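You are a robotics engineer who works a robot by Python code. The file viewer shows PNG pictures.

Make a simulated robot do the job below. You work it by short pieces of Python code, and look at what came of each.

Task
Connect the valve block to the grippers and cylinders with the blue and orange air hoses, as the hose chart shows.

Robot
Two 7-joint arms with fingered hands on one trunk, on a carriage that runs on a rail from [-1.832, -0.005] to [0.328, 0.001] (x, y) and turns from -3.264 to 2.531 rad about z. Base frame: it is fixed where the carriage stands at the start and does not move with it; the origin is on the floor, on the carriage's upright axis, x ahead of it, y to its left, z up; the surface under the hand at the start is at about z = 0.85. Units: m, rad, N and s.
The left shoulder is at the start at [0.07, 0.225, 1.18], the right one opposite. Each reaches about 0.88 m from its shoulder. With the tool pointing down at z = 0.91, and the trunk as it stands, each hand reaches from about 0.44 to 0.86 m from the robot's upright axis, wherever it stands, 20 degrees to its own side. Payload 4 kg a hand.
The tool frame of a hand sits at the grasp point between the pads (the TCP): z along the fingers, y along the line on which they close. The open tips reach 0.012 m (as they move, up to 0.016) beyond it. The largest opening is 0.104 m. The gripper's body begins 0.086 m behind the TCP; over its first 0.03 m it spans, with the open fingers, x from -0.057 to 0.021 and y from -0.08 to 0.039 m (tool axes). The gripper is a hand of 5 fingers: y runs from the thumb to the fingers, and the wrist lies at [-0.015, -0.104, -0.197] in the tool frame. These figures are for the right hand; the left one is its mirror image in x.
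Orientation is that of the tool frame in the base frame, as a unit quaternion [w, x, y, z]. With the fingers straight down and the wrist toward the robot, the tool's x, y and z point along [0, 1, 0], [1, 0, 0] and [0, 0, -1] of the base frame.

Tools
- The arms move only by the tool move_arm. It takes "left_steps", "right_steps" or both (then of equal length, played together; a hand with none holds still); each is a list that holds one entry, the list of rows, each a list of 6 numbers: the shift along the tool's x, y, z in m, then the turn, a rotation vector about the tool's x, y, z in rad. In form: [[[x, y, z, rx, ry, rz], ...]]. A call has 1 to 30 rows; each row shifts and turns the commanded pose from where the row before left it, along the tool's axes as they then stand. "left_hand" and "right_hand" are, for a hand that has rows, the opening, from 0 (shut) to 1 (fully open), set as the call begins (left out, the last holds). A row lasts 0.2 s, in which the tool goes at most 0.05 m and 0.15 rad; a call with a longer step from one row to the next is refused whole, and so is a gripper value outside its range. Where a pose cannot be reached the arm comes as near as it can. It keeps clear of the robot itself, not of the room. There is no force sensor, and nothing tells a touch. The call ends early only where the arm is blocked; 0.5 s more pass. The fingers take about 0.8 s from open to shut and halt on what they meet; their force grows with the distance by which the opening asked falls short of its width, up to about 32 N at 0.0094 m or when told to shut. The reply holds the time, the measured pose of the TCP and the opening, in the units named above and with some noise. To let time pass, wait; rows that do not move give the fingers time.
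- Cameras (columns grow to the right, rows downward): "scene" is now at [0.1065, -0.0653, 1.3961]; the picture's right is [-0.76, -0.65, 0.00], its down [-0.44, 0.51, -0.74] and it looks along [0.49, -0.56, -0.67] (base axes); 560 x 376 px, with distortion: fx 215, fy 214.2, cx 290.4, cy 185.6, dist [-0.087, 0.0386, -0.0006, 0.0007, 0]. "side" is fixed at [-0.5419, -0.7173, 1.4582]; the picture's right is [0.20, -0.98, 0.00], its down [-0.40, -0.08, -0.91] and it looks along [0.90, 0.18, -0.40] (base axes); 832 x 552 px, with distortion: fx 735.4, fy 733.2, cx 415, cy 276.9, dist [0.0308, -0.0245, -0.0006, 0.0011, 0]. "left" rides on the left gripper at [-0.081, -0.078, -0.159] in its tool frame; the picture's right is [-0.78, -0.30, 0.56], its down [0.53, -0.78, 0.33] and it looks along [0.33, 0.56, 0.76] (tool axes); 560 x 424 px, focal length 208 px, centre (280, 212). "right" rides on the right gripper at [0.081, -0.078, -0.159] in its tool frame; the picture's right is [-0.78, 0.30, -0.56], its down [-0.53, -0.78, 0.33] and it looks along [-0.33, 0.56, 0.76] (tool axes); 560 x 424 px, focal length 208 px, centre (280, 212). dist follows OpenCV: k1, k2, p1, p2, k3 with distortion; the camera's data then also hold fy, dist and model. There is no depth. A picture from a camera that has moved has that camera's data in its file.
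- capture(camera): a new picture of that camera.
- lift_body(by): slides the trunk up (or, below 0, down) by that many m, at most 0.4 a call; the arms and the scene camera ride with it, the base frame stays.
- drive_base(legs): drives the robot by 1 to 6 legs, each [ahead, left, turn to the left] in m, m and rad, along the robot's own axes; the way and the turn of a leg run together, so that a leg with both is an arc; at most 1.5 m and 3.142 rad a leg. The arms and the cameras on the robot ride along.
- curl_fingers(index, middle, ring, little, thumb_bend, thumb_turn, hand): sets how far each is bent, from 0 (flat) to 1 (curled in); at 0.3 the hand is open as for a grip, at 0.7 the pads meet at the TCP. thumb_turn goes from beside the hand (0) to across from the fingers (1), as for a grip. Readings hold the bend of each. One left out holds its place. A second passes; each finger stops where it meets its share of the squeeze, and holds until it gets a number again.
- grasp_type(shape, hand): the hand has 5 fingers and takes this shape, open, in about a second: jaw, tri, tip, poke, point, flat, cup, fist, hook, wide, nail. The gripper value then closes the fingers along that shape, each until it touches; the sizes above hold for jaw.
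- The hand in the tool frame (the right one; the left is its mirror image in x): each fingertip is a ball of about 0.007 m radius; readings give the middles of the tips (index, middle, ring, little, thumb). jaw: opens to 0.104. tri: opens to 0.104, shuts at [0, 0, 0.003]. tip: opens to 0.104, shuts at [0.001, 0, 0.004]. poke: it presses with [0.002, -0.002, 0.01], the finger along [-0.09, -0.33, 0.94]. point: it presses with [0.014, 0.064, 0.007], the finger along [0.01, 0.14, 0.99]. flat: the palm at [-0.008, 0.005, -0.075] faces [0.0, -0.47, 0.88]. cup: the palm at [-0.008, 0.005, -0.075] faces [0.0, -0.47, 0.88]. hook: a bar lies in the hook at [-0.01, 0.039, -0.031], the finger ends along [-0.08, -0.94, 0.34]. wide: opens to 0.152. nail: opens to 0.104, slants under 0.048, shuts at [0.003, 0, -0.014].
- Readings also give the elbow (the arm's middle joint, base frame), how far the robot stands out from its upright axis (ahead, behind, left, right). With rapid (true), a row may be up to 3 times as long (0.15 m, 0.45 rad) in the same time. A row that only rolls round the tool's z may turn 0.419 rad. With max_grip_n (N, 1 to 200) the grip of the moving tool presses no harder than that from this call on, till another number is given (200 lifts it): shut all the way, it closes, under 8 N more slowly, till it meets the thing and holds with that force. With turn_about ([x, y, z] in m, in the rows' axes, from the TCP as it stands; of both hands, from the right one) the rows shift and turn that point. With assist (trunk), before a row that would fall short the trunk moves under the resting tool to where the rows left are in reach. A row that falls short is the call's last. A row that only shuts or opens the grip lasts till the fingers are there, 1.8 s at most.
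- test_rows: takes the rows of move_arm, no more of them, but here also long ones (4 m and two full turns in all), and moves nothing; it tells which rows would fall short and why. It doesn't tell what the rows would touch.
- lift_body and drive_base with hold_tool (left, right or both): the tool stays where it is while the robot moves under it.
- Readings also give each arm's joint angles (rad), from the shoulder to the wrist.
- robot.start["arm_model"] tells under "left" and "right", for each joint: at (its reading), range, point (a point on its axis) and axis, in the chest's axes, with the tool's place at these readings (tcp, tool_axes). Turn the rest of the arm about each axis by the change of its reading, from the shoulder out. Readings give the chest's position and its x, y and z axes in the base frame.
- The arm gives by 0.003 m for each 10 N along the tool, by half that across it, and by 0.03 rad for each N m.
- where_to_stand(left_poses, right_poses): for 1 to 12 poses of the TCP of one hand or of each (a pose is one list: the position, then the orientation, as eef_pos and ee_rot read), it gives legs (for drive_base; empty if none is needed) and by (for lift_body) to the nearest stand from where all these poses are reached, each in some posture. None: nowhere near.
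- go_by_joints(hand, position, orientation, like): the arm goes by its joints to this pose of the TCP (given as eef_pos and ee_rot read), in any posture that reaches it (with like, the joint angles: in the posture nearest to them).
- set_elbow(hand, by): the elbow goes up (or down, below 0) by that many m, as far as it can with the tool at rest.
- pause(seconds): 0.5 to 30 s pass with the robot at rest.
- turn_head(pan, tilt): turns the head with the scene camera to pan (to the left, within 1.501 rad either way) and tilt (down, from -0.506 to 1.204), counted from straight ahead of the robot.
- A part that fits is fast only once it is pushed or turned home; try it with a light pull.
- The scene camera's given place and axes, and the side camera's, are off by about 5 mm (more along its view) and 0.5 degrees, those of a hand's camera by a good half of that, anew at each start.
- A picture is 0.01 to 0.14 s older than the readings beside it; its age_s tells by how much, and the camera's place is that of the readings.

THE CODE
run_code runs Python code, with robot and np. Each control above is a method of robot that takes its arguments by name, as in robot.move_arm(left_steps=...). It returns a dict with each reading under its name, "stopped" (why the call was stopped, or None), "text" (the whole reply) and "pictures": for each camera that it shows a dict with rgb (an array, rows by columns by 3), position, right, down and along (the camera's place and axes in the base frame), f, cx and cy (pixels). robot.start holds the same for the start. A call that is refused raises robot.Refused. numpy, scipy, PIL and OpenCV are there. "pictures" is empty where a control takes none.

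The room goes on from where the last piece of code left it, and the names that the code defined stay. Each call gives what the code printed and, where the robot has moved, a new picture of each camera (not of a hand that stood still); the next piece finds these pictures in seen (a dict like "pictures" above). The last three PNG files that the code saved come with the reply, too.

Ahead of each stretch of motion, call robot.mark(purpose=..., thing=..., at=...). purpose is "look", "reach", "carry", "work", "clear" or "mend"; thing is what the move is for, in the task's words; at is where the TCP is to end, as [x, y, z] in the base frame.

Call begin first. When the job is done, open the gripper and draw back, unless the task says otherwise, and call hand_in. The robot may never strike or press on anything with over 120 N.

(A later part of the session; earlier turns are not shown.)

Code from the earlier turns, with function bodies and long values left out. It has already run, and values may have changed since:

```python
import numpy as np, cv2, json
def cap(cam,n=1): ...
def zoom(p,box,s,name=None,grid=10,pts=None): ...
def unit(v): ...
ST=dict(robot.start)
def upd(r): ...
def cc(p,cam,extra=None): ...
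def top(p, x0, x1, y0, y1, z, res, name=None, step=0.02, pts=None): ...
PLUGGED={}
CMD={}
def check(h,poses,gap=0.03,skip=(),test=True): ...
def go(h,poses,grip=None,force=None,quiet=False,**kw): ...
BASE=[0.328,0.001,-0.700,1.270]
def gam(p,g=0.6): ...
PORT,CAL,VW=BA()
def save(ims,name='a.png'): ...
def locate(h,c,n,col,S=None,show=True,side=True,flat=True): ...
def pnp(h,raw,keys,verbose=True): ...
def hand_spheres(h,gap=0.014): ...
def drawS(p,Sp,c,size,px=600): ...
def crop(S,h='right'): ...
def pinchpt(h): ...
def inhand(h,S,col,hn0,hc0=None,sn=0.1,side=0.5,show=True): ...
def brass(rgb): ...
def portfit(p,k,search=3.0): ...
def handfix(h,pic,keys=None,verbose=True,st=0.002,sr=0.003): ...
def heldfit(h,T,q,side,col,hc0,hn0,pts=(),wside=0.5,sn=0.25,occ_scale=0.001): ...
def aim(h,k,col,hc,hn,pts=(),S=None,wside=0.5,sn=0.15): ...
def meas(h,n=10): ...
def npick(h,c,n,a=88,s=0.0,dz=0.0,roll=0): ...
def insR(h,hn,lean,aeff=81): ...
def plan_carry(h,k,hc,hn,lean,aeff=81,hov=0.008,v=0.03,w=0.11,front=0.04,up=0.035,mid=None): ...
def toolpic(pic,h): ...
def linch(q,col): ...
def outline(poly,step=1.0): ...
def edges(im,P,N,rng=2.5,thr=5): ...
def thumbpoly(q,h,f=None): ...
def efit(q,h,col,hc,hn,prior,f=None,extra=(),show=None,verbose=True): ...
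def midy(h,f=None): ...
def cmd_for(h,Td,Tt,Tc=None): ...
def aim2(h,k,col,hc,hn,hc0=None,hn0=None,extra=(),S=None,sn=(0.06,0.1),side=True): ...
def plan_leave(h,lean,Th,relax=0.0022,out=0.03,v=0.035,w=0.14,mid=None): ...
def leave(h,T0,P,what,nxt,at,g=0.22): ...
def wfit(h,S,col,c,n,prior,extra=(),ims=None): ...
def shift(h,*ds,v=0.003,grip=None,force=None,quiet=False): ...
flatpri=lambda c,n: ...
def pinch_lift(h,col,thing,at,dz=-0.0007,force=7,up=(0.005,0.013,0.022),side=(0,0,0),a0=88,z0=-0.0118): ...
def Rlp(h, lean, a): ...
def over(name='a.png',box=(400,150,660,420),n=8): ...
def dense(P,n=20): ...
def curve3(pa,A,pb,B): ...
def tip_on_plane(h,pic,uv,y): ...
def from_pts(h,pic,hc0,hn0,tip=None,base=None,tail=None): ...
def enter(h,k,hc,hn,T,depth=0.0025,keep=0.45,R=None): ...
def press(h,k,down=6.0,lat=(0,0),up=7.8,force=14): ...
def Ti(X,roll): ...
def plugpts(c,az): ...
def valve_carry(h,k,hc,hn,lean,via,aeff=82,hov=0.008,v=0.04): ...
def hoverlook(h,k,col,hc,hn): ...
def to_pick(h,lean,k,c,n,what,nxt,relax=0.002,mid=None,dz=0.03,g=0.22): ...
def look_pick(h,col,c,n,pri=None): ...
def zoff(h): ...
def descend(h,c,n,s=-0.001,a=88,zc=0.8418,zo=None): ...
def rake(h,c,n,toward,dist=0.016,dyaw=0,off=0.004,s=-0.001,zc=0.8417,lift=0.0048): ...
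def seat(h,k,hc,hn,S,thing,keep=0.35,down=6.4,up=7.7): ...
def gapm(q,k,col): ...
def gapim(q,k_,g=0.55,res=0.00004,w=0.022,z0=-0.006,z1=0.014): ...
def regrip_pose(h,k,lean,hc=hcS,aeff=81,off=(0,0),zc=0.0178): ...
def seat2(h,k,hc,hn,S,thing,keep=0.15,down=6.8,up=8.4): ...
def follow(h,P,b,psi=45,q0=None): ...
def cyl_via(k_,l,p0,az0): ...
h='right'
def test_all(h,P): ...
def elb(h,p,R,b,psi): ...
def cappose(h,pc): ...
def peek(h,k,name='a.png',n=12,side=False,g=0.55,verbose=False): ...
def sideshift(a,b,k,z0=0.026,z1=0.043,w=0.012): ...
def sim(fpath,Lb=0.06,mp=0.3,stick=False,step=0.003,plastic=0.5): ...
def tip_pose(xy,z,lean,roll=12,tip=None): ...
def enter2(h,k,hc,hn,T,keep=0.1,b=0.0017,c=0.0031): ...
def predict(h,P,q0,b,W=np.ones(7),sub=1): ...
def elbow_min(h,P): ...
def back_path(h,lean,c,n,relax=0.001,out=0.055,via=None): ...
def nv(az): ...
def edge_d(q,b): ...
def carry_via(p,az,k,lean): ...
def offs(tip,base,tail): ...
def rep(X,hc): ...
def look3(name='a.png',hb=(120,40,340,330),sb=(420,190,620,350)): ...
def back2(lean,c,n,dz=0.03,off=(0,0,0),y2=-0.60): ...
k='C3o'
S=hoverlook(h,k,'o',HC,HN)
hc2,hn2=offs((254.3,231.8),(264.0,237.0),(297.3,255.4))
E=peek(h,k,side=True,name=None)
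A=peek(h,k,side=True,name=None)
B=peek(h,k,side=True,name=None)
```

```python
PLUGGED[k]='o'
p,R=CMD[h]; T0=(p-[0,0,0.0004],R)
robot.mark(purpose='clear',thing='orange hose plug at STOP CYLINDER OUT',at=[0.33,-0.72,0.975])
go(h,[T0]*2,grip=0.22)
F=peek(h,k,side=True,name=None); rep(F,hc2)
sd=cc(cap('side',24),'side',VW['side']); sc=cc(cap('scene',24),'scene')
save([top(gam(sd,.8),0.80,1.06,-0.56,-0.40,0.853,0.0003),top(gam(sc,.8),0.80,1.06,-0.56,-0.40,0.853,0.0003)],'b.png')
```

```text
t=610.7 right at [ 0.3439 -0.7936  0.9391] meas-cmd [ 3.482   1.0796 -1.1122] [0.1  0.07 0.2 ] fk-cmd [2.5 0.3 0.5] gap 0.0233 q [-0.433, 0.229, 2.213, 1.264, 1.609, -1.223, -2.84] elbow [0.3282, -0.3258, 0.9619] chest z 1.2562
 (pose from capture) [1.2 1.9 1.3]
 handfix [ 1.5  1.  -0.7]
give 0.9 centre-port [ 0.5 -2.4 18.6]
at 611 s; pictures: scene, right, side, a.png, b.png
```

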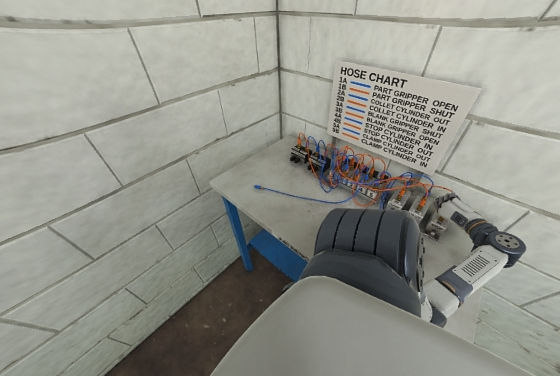

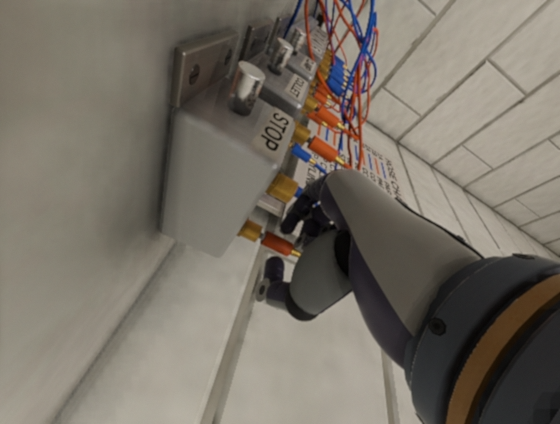

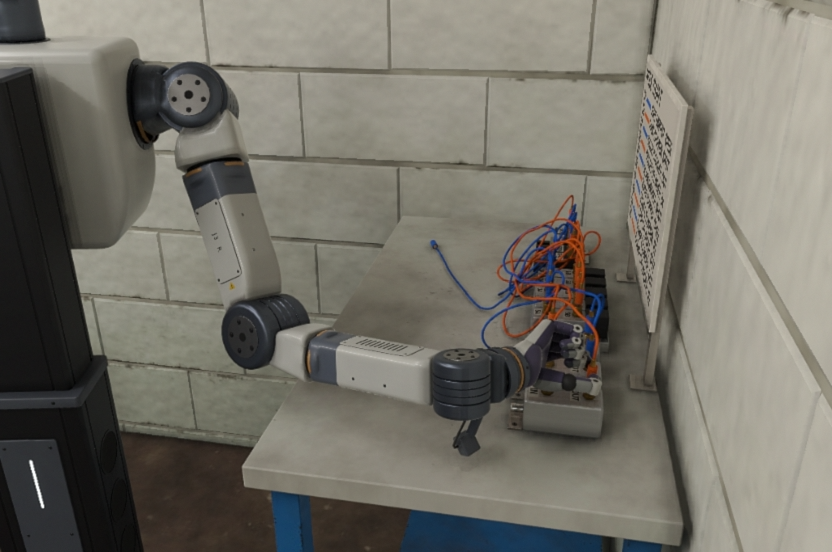

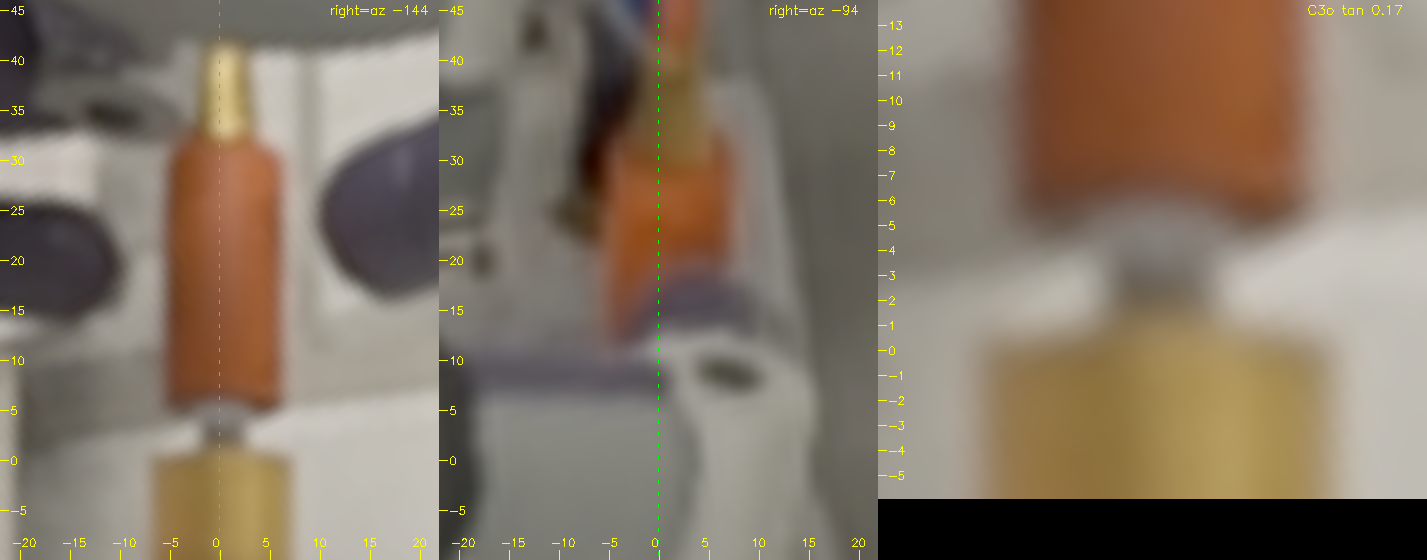

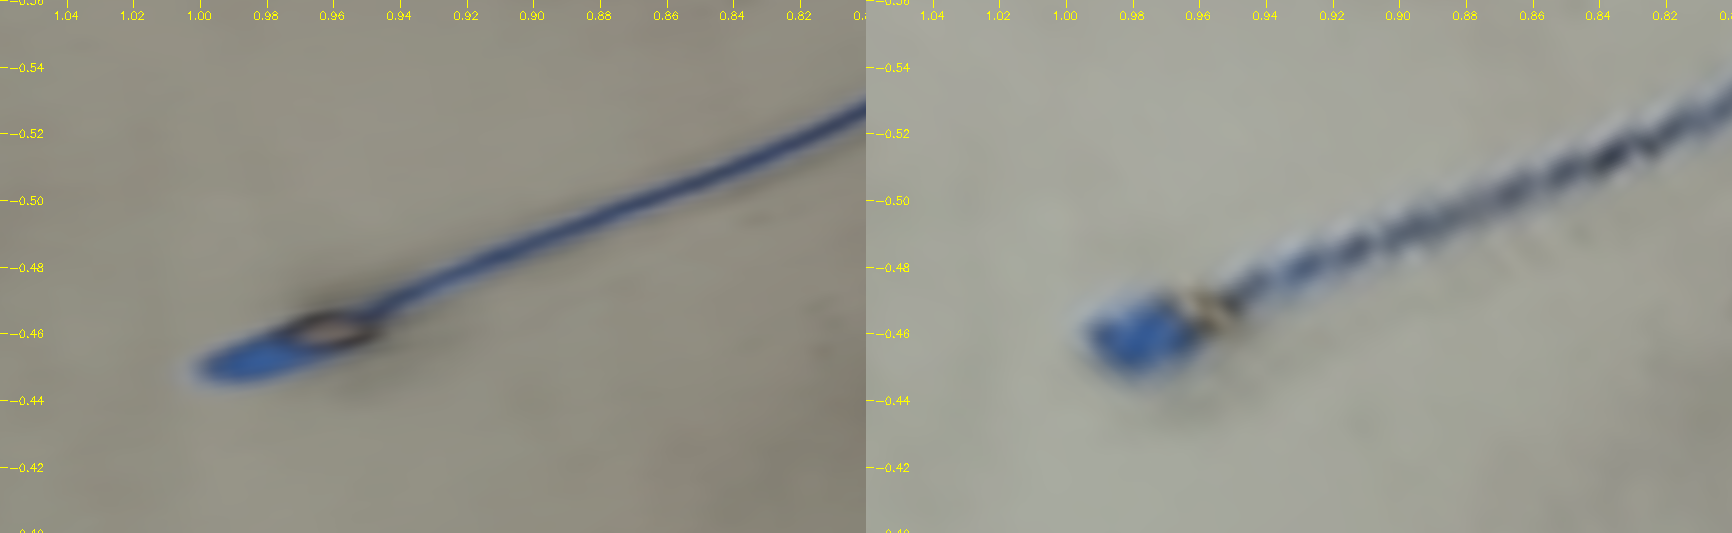

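```python
c,n=np.array([0.968,-0.458,0.8545]),nv(27)
P=back2(100,c,n,y2=-0.615); check(h,P,0.022,skip=(k,),test=False); em=elbow_min(h,P); print(test_all(h,P))
o=predict(h,P,ST[h+'_joint angles'],BASE); print([(x[1].round(2).tolist()) for x in o[::2]])
i0=next(i for i,T in enumerate(P) if T[0][2]>1.028); print(i0,P[i0][0])
go(h,P[:i0+1])
robot.mark(purpose='reach',thing='far plug of the blue 4A hose',at=[0.966,-0.459,0.842])
def edge(e): return np.hypot(max(0,e[1]+0.347),e[2]-0.8485)
def elb_edge(PP): return min(edge(x[1]) for W_ in (np.ones(7),np.array([2,2,2,1,1,1,1.])) for x in predict(h,PP,ST[h+'_joint angles'],BASE,W_) if x is not None)
e=elb_edge(P[i0+1:]); print('edge',e)
if e<0.102:
    upd(robot.set_elbow(hand='right',by=0.04)); e=elb_edge(P[i0+1:]); print(ST['right_elbow'],e)
if e>0.099:
    go(h,P[i0+1:]); print('zoff',zoff(h))
    c1,n1,S=look_pick(h,'b',c,n)
```

```text
25 rows; clearance [((0.015, 'table', 'cam'), 0), ((0.0185, 'table', 'cam'), 1), ((0.0286, 'table', 'cam'), 2)]
elbow [(np.float64(0.948), 3, [0.32, -0.27], 'none', 0, 'end psi', 2, 'q7', np.float64(-2.83)), (np.float64(0.943), 9, [0.34, -0.28], 'none', 0, 'end psi', 7, 'q7', np.float64(-2.83))]
every row is in reach
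right fingertips at the last pose, as now bent (base frame): [[0.978, -0.474, 0.884], [0.956, -0.46, 0.917], [0.941, -0.464, 0.926], [0.929, -0.469, 0.93], [0.96, -0.441, 0.885]]
[[0.32, -0.32, 0.96], [0.32, -0.29, 0.95], [0.3, -0.24, 0.95], [0.28, -0.22, 0.96], [0.28, -0.25, 0.96], [0.31, -0.31, 0.96], [0.37, -0.36, 0.96], [0.43, -0.37, 0.96], [0.49, -0.36, 0.96], [0.53, -0.33, 0.95], [0.59, -0.29, 0.96], [0.61, -0.27, 0.97], [0.61, -0.27, 0.97]]
6 [ 0.3788 -0.6218  1.0297]
t=612.8 right at [ 0.3789 -0.6201  1.0288] meas-cmd [ 0.0741  1.6859 -0.9107] [-0.1   0.06 -0.12] fk-cmd [1.3 1.6 0.6] gap 0.0227 q [-0.367, -0.023, 2.297, 2.117, 1.37, -1.574, -1.955] elbow [0.3182, -0.239, 0.9459] chest z 1.2564
edge 0.09556411227420494
[0.2516, -0.2076, 0.9759] 0.11132552807748046
t=617.7 right at [ 0.9665 -0.4573  0.8697] meas-cmd [ 0.3247  2.1909 -0.5109] [0.27 0.3  0.19] fk-cmd [ 0.7  3.2 -0.9] gap 0.0227 q [0.391, 0.326, 0.485, 1.452, -0.333, -1.461, 0.747] elbow [0.614, -0.2842, 0.9682] chest z 1.2558
zoff -0.0006987706883027078
plug [ 0.9676 -0.4591  0.8543] az 20.6 pitch 0.0
plug [ 0.9676 -0.4591  0.8543] az 20.6 pitch 0.0
at 618 s; pictures: scene, right, side, a.png
```

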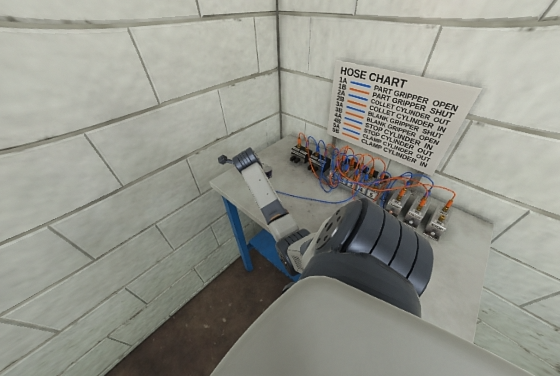

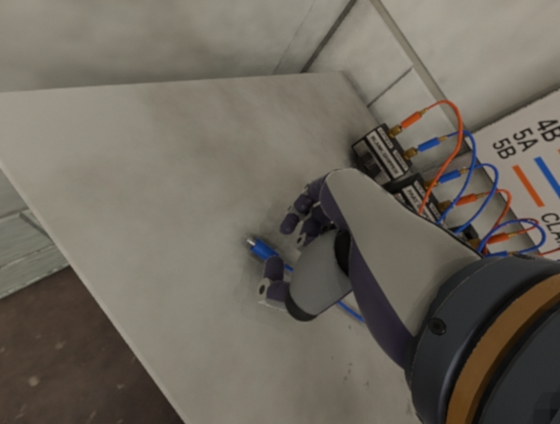

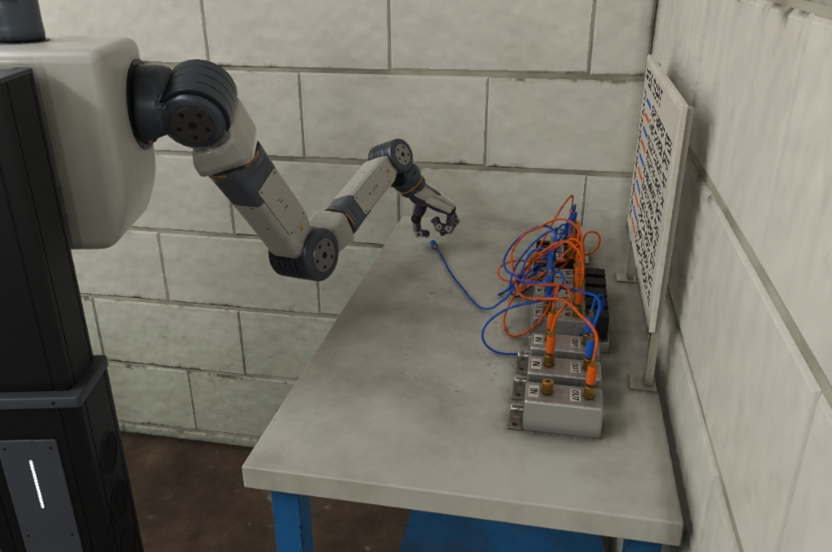

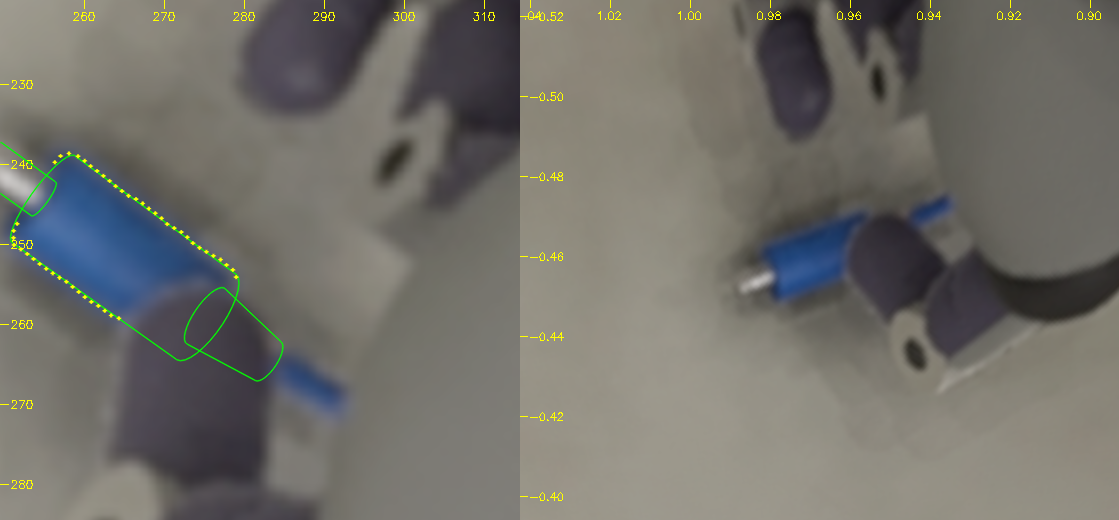

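```python
k='C3i'
descend(h,c1,n1,zc=0.8414)
hc0,hn0,HC,HN=pinch_lift(h,'b','blue hose plug (4A to STOP CYLINDER IN)',(0.342,-0.739,0.951),dz=0,z0=-0.0118)
```

```text
t=618.8 right at [ 0.9659 -0.4594  0.8423] meas-cmd [1.2076 1.3306 0.4109] [ 0.1   0.04 -0.1 ] fk-cmd [1.2 2.2 1.1] gap 0.0228 q [0.401, 0.298, 0.489, 1.374, -0.419, -1.426, 0.88] elbow [0.6127, -0.2712, 0.9651] chest z 1.2558
t=620.2 right at [ 0.9656 -0.4596  0.8419] meas-cmd [0.9076 1.1306 0.0109] [ 0.1   0.04 -0.1 ] fk-cmd [0.8 2.3 0.4] gap 0.0099 q [0.401, 0.298, 0.489, 1.372, -0.419, -1.426, 0.878] elbow [0.6117, -0.2725, 0.9653] chest z 1.2558
 tips idx [  3.8  10.3 -14. ] mid [ -9.1  -4.2 -51. ] thumb [  3.7 -12.5 -15.2] bend [0.75, 0.95, 0.97, 0.98, 0.5, 1.0]
 in hand mm [  5.1  -0.4 -11.9] n [ 0.999 -0.014  0.03 ] a 88.3 tip [ 27.6  -0.8 -11.3] fat [ 0.06 -0.55] pts 46 3 rms 0.31
t=621.3 right at [ 0.9655 -0.4582  0.8643] meas-cmd [0.8076 2.5306 0.4109] [ 0.19  0.17 -0.1 ] fk-cmd [ 1.9  2.4 -1. ] gap 0.008 q [0.415, 0.304, 0.489, 1.417, -0.417, -1.48, 0.85] elbow [0.6141, -0.2748, 0.9668] chest z 1.2556
 tips idx [  3.8  10.3 -14. ] mid [ -8.6  -2.9 -57.9] thumb [  2.6 -12.9 -15.2] bend [0.74, 1.0, 1.0, 1.0, 0.5, 1.0]
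 in hand mm [  4.5  -0.5 -10.7] n [ 1.    -0.019 -0.006] a 90.3 tip [ 27.   -0.9 -10.8] fat [-0.04 -0.53] pts 47 2 rms 0.18
at 621 s; pictures: scene, right, side, a.png
```

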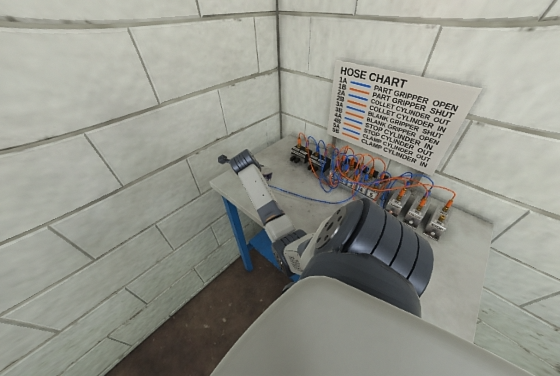

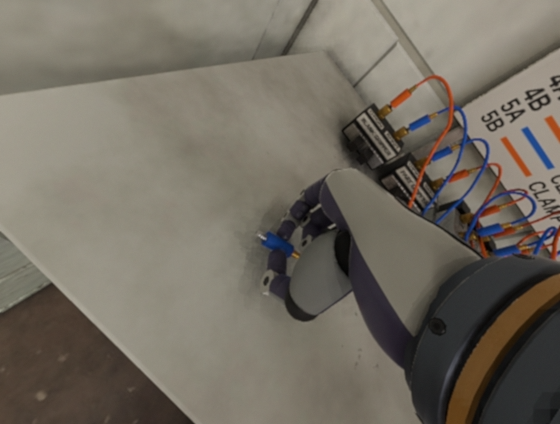

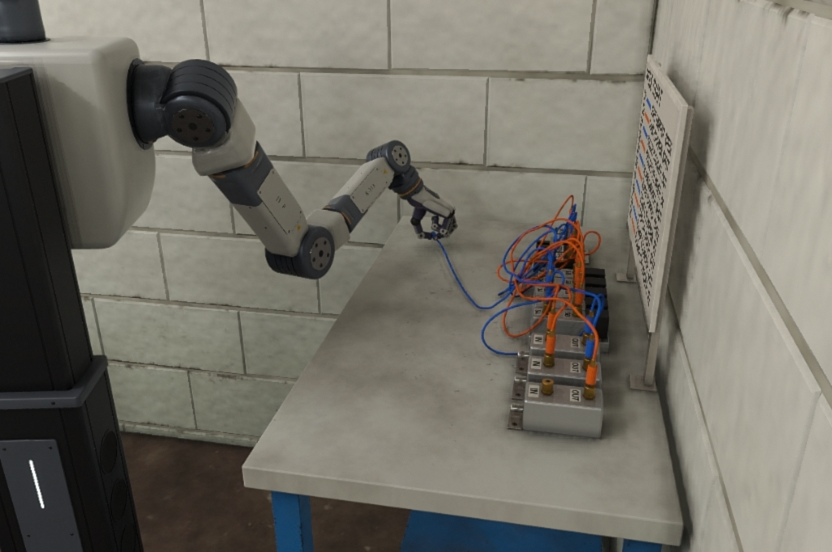

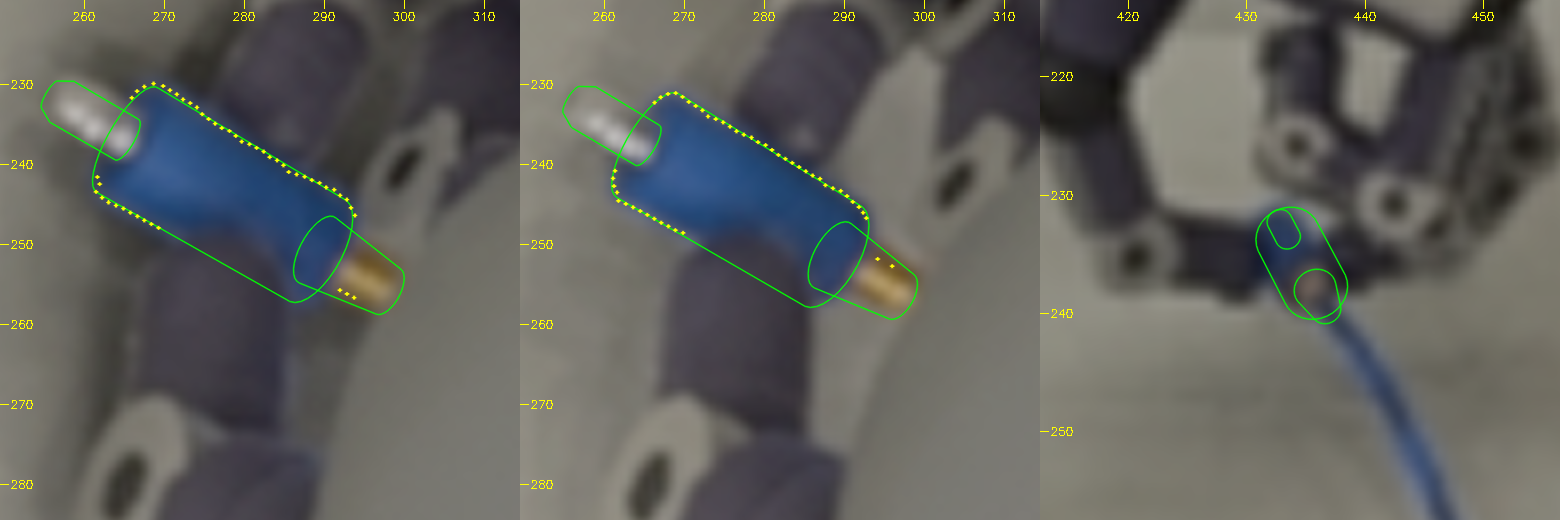

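```python
HN=unit(HN*np.array([1,0.6,1])); p=CMD[h][0]; lean=100
via=[(np.array([p[0]-0.035,p[1]-0.012,0.93]),Rlp(h,34,4)),(np.array([0.82,-0.505,0.99]),Rlp(h,62,7)),(np.array([0.70,-0.525,1.015]),Rlp(h,86,13)),(np.array([0.55,-0.56,1.03]),Rlp(h,97,32)),(np.array([PORT[k][0]+0.035,-0.63,1.035]),Rlp(h,lean,62))]
P=valve_carry(h,k,HC,HN,lean,via,aeff=80.5,v=0.045); elbow_min(h,P); print('edge',elb_edge(P))
i1=next(i for i,T in enumerate(P) if T[0][0]<0.58); print(i1,P[i1][0], elb_edge(P[:i1+1]))
if elb_edge(P[:i1+1])>0.099:
    go(h,P[:i1+1],grip=0,force=8)
    _=look3('c.png',hb=(120,40,340,330)); print(elb_edge(P[i1+1:]))
```

```text
seat [(0.0115, 'table', 'cam'), (0.0292, 'C2i', 'index'), (0.0309, 'C3', 'index'), (0.0313, 'C2', 'index')]
29 rows; clearance [((0.0255, 'table', 'cam'), 28), ((0.0271, 'table', 'cam'), 27), ((0.0298, 'table', 'thumb'), 0)]
every row is in reach
right fingertips at the last pose, as now bent (base frame): [[0.351, -0.723, 0.949], [0.331, -0.685, 0.969], [0.328, -0.681, 0.986], [0.328, -0.677, 0.999], [0.329, -0.726, 0.951]]
elbow [(np.float64(0.939), 23, [0.33, -0.26], 'none', 0, 'end psi', 11, 'q7', np.float64(-2.75)), (np.float64(0.932), 17, [0.37, -0.27], 'none', 0, 'end psi', 7, 'q7', np.float64(-2.75))]
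edge 0.09188913784295502
14 [ 0.5702 -0.5557  1.0278] 0.09188913784295502
at 621 s; pictures: scene, side
```

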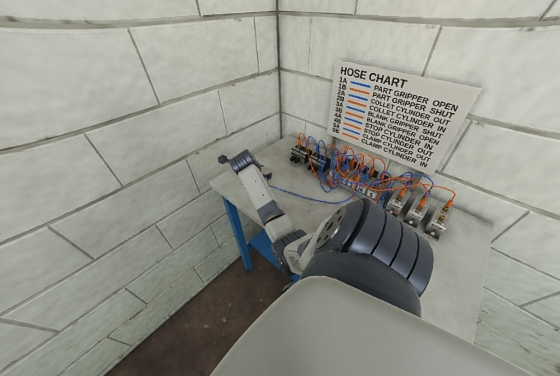

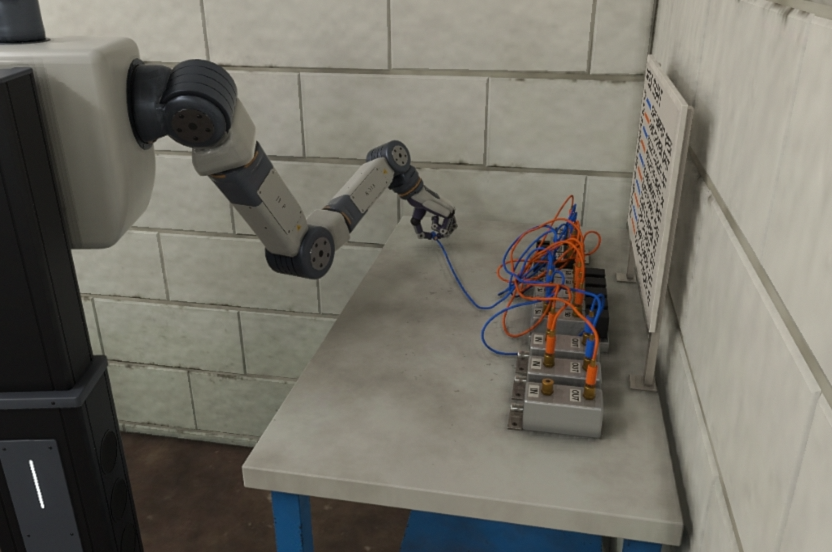

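```python
via=[(np.array([p[0]-0.035,p[1]-0.015,0.935]),Rlp(h,33,4)),(np.array([0.83,-0.52,1.0]),Rlp(h,60,7)),(np.array([0.72,-0.545,1.027]),Rlp(h,85,13)),(np.array([0.56,-0.585,1.042]),Rlp(h,100,32)),(np.array([PORT[k][0]+0.035,-0.64,1.04]),Rlp(h,lean,62))]
P=valve_carry(h,k,HC,HN,lean,via,aeff=80.5,v=0.045)
i1=next(i for i,T in enumerate(P) if T[0][0]<0.62); e=elb_edge(P[:i1+1]); print(i1,P[i1][0],e)
if e>0.094:
    go(h,P[:i1+1],grip=0,force=8)
    _=look3('c.png',hb=(120,40,340,330)); print(elb_edge(P[i1+1:]))
```

```text
seat [(0.0115, 'table', 'cam'), (0.0292, 'C2i', 'index'), (0.0309, 'C3', 'index'), (0.0313, 'C2', 'index')]
29 rows; clearance [((0.0255, 'table', 'cam'), 28), ((0.0271, 'table', 'cam'), 27), ((0.0308, 'table', 'thumb'), 0)]
every row is in reach
right fingertips at the last pose, as now bent (base frame): [[0.351, -0.723, 0.949], [0.331, -0.685, 0.969], [0.328, -0.681, 0.986], [0.328, -0.677, 0.998], [0.329, -0.726, 0.951]]
14 [ 0.5878 -0.5781  1.0393] 0.0971117867879133
t=625.0 right at [ 0.5907 -0.5773  1.0391] meas-cmd [ 2.8728  0.7962 -0.171 ] [ 0.01 -0.07  0.1 ] fk-cmd [ 1.6  0.2 -0.7] gap 0.0076 q [-0.497, 0.309, 1.662, 2.283, 1.03, -1.688, -0.927] elbow [0.3302, -0.3546, 0.9766] chest z 1.2552
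0.11576502429731708
at 625 s; pictures: scene, right, side
```

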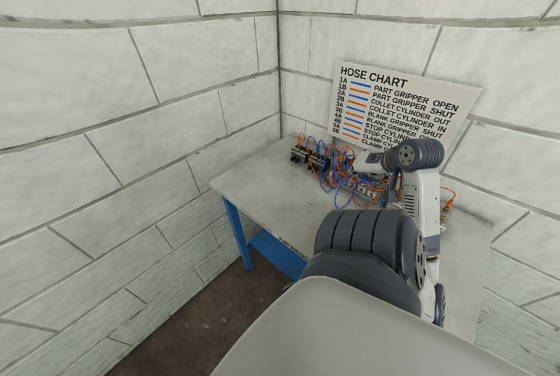

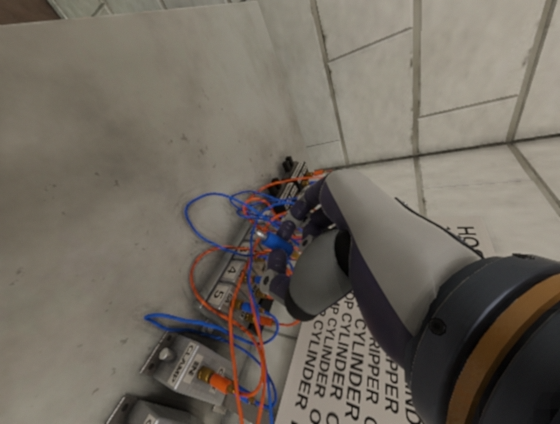

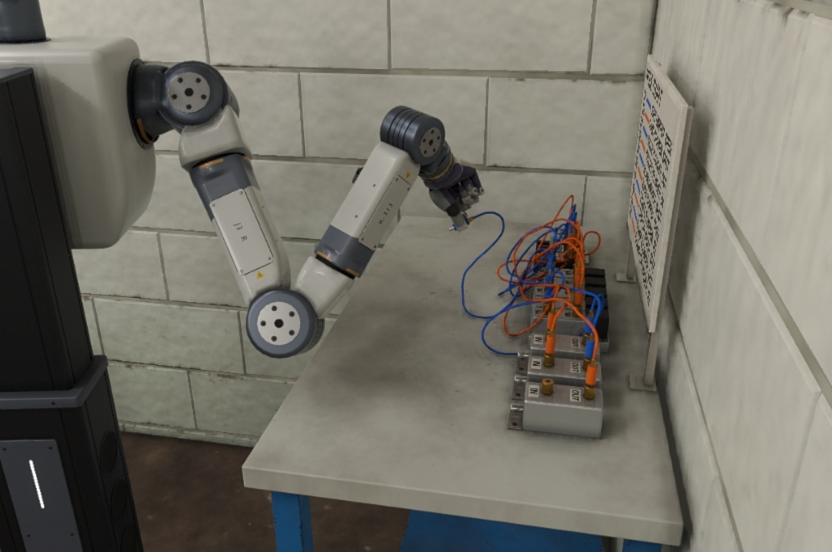

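```python
go(h,P[i1+1:],grip=0,force=9)
S=hoverlook(h,k,'b',HC,HN); print(zoff(h)); sc=cc(cap('scene',12),'scene'); sd=cc(cap('side',12),'side',VW['side'])
save([zoom(gam(sc,.8),(320,140,470,225),7,grid=20),zoom(gam(sd,.8),(470,230,630,400),4,grid=20)],'b.png')
```

```text
t=628.2 right at [ 0.3437 -0.7396  0.9507] meas-cmd [1.3874 0.1001 0.3928] [ 0.18 -0.    0.13] fk-cmd [ 1.7  0.9 -0.7] gap 0.0072 q [-0.333, 0.115, 2.276, 1.501, 1.557, -1.304, -2.752] elbow [0.3414, -0.2843, 0.9424] chest z 1.2552
handfix [ 0.9  1.4 -0.8] [0.   0.01 0.09] [('C2i', [0.2, 0.1]), ('C2o', [-0.1, -0.5]), ('C3i', [-0.5, 0.2]), ('C3o', [0.3, 0.1])]
 in hand mm [ 3.4 -0.4 -9.3] n [ 0.999 -0.034  0.028] a 88.4 tip [25.9 -1.2 -8.7] fat [-0.29 -0.3 ] pts 45 4 rms 0.34
 fit tip px [255.3 233.4]
-0.00015407056728466983
at 628 s; pictures: scene, right, side, a.png, b.png
```

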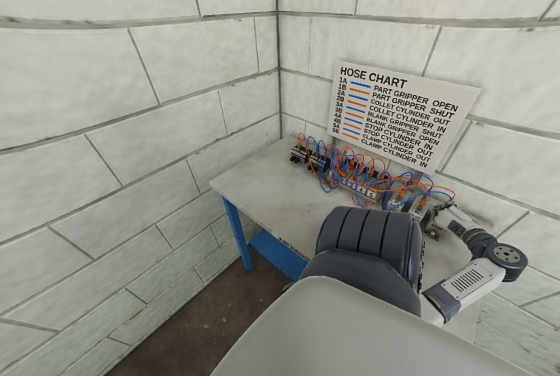

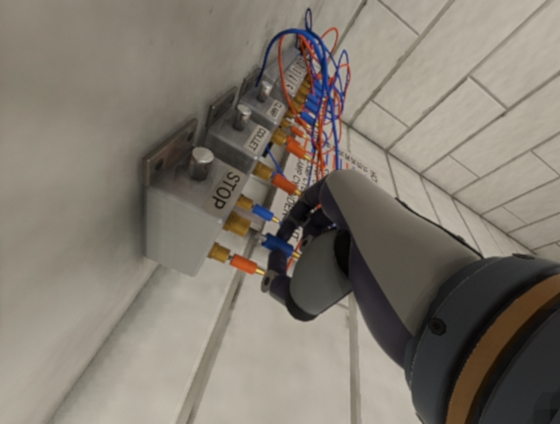

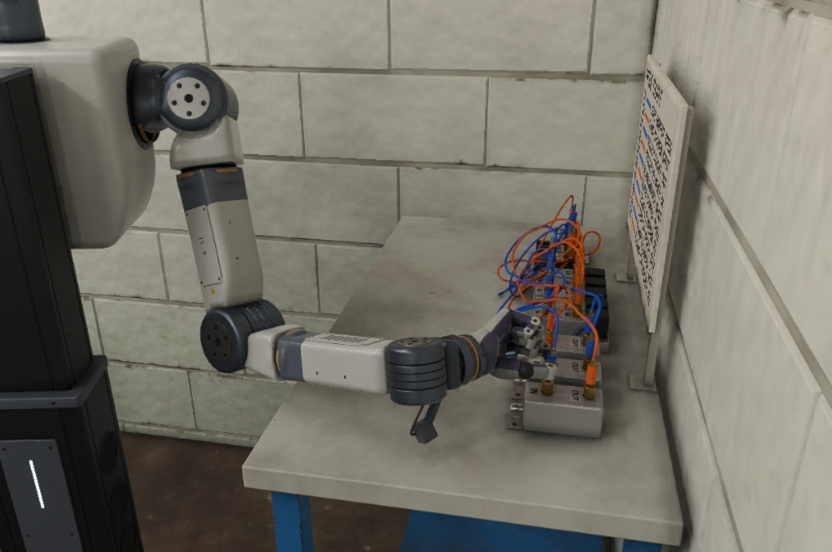

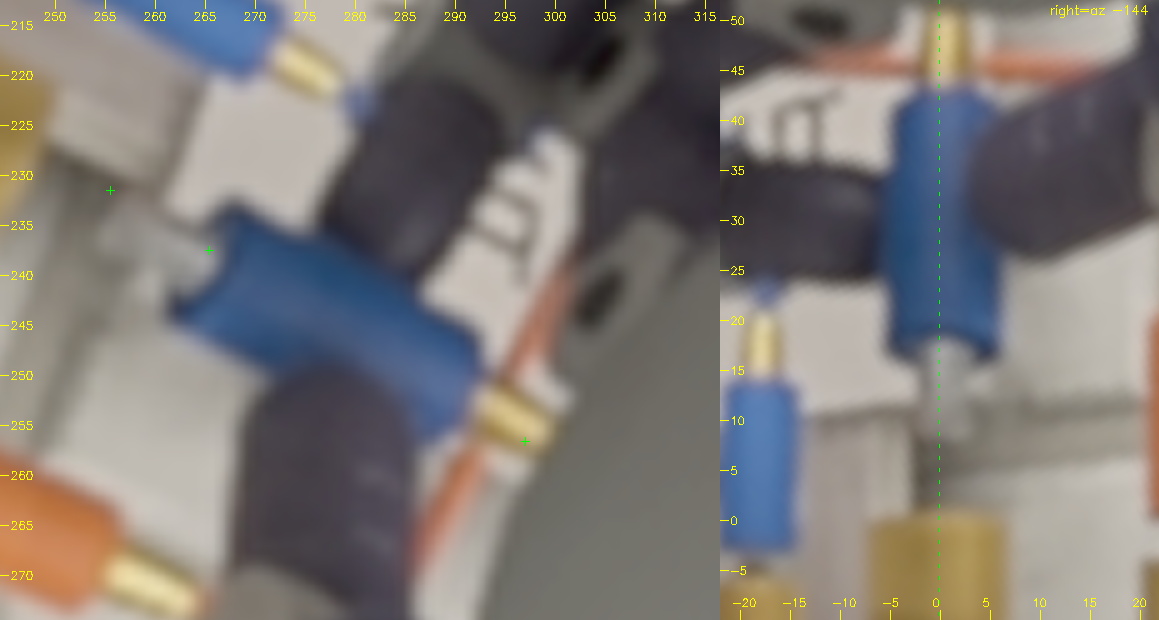

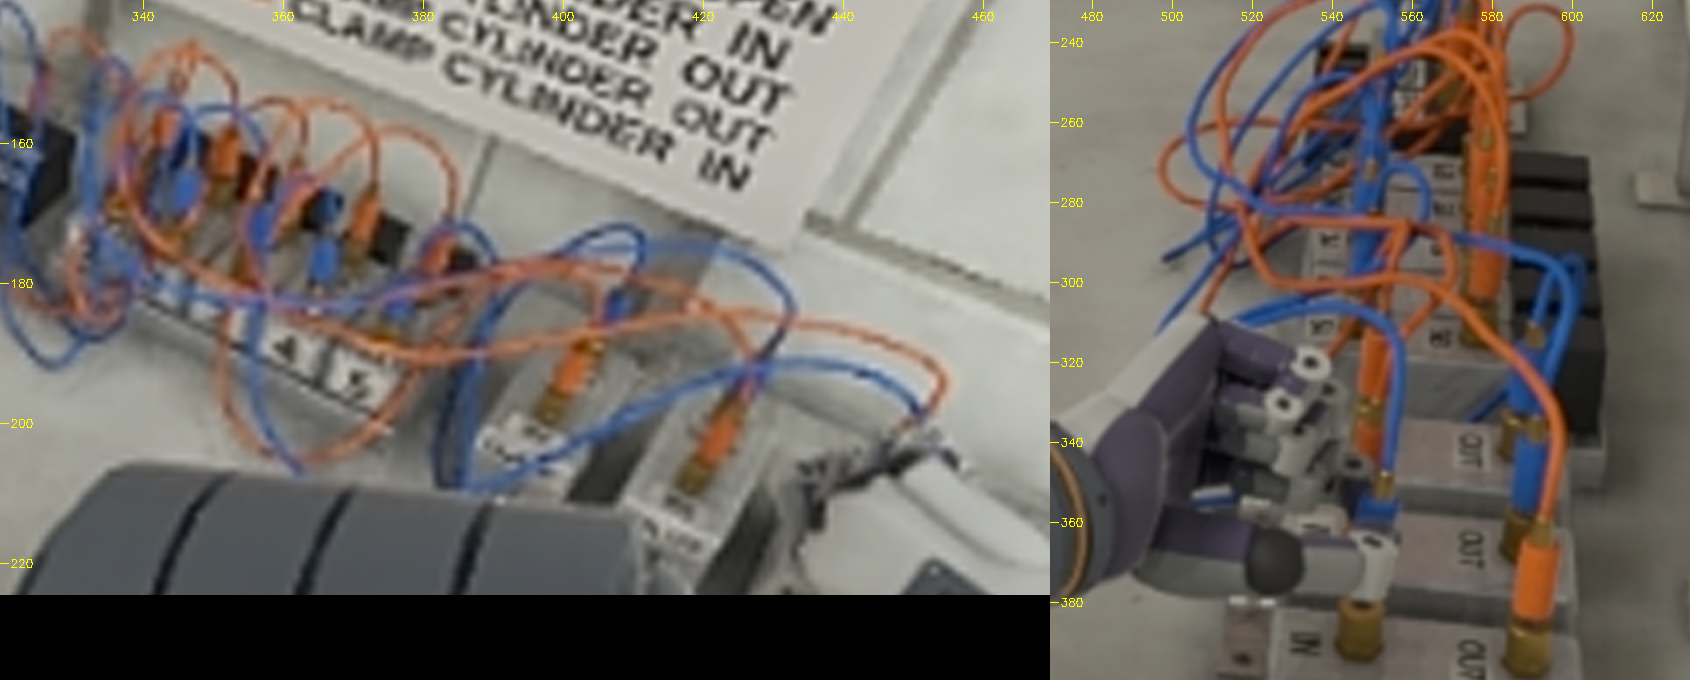

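```python
hc2,hn2=offs((255.3,234.0),(264.8,238.9),(298.4,256.0))
```

```text
in hand [  3.1  -0.5 -10. ] [ 0.99  -0.012  0.143] a 81.8 len err mm -1.6
tip-port [ 1.6 -2.7  8.2] n [-0.004  0.022 -1.   ]
 by fit [ 0.8 -0.9  8. ] [-0.047  0.131 -0.99 ]
at 628 s; pictures: c.png
```

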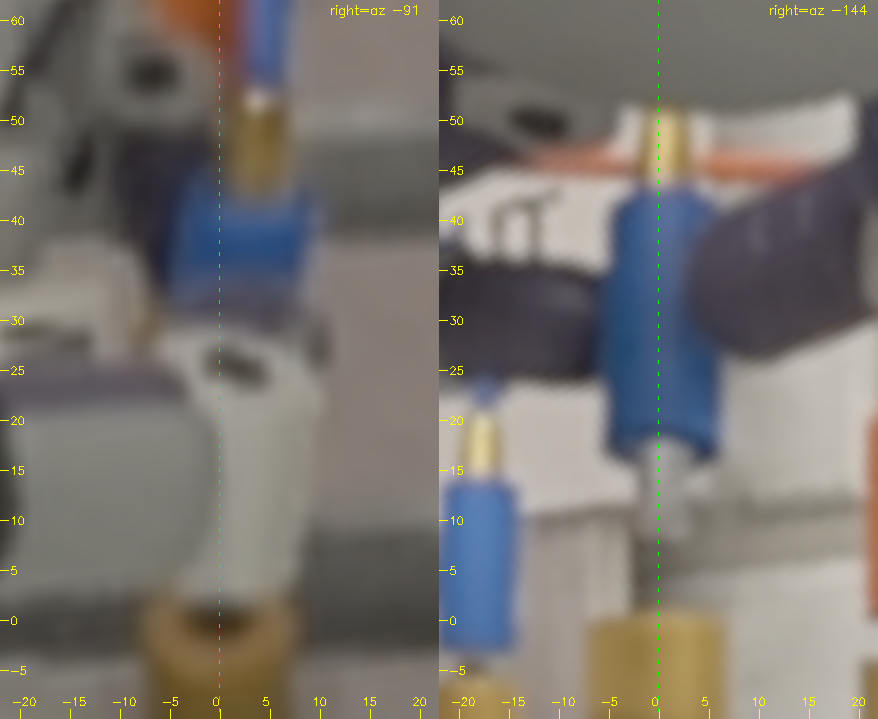

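```python
robot.mark(purpose='work',thing='blue hose plug into STOP CYLINDER IN',at=[0.341,-0.737,0.933])
d0=(S['T'][0][2]-CMD[h][0][2])*1e3
shift(h,(-0.2,1.2,-5.3),(-0.2,1.2,-11.5),v=0.0035)
E=peek(h,k,side=True,name=None); rep(E,hc2)
```

```text
t=629.4 right at [ 0.3439 -0.7379  0.9402] meas-cmd [1.7874 0.6001 1.3928] [ 0.18 -0.    0.13] fk-cmd [2.4 1.4 1.1] gap 0.0072 q [-0.325, 0.11, 2.274, 1.482, 1.562, -1.302, -2.782] elbow [0.3453, -0.2803, 0.9418] chest z 1.2552
 handfix [1.6 1.9 1. ]
give 1.8 centre-port [ 2.2 -1.5 21. ]
at 630 s; pictures: scene, right, side, a.png
```

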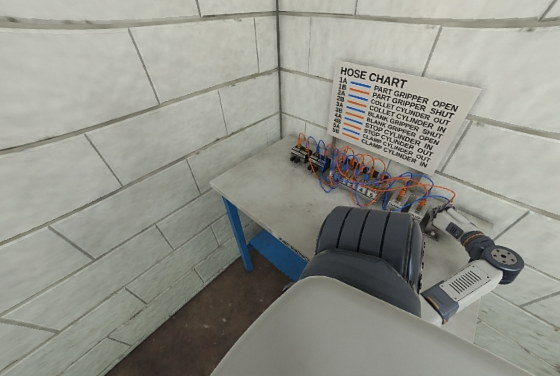

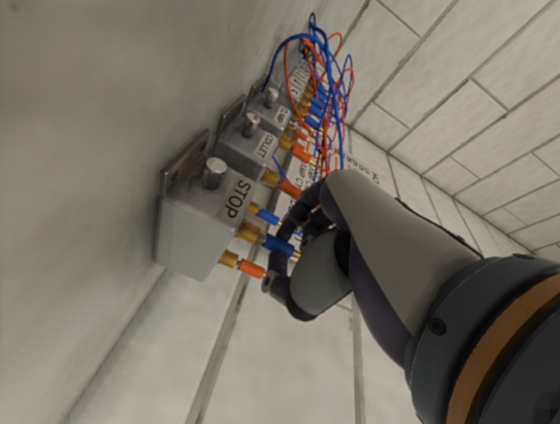

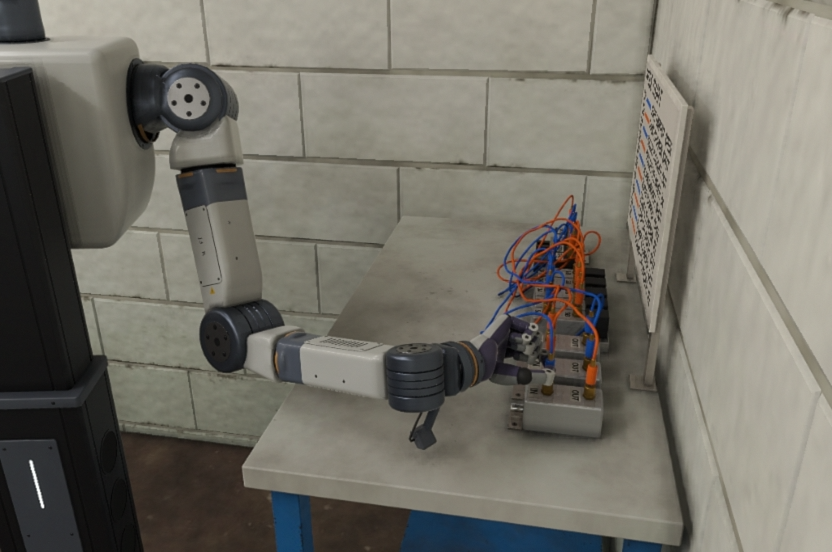

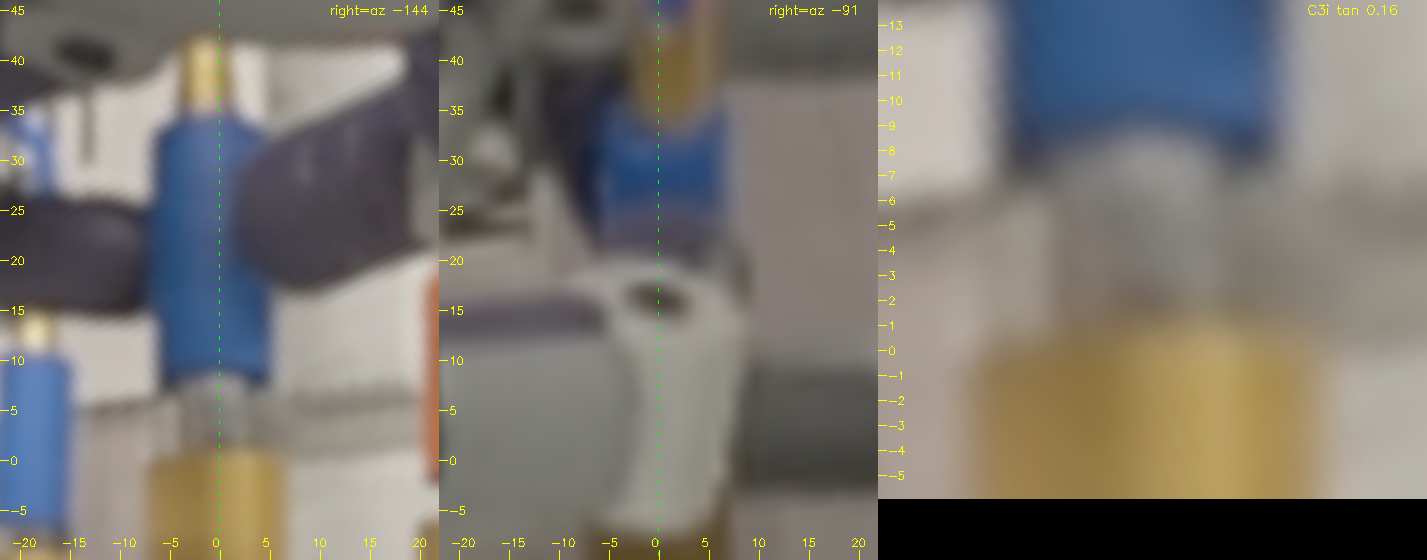

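```python
shift(h,(-1.3,0.6,-0.8),(-2.2,0.3,-8.3),v=0.0025,grip=0,force=14)
A=peek(h,k,side=True,name=None); rep(A,hc2)
```

```text
t=630.9 right at [ 0.3448 -0.7347  0.9367] meas-cmd [4.8874 3.5001 6.1928] [-0.14 -0.39  0.33] fk-cmd [4.1 2.2 5.8] gap 0.0061 q [-0.323, 0.11, 2.276, 1.464, 1.571, -1.302, -2.8] elbow [0.3481, -0.2796, 0.9415] chest z 1.2557
 handfix [4.2 3.  5.8]
give 6.6 centre-port [ 2.7 -0.2 17.5]
at 631 s; pictures: scene, right, side, a.png
```

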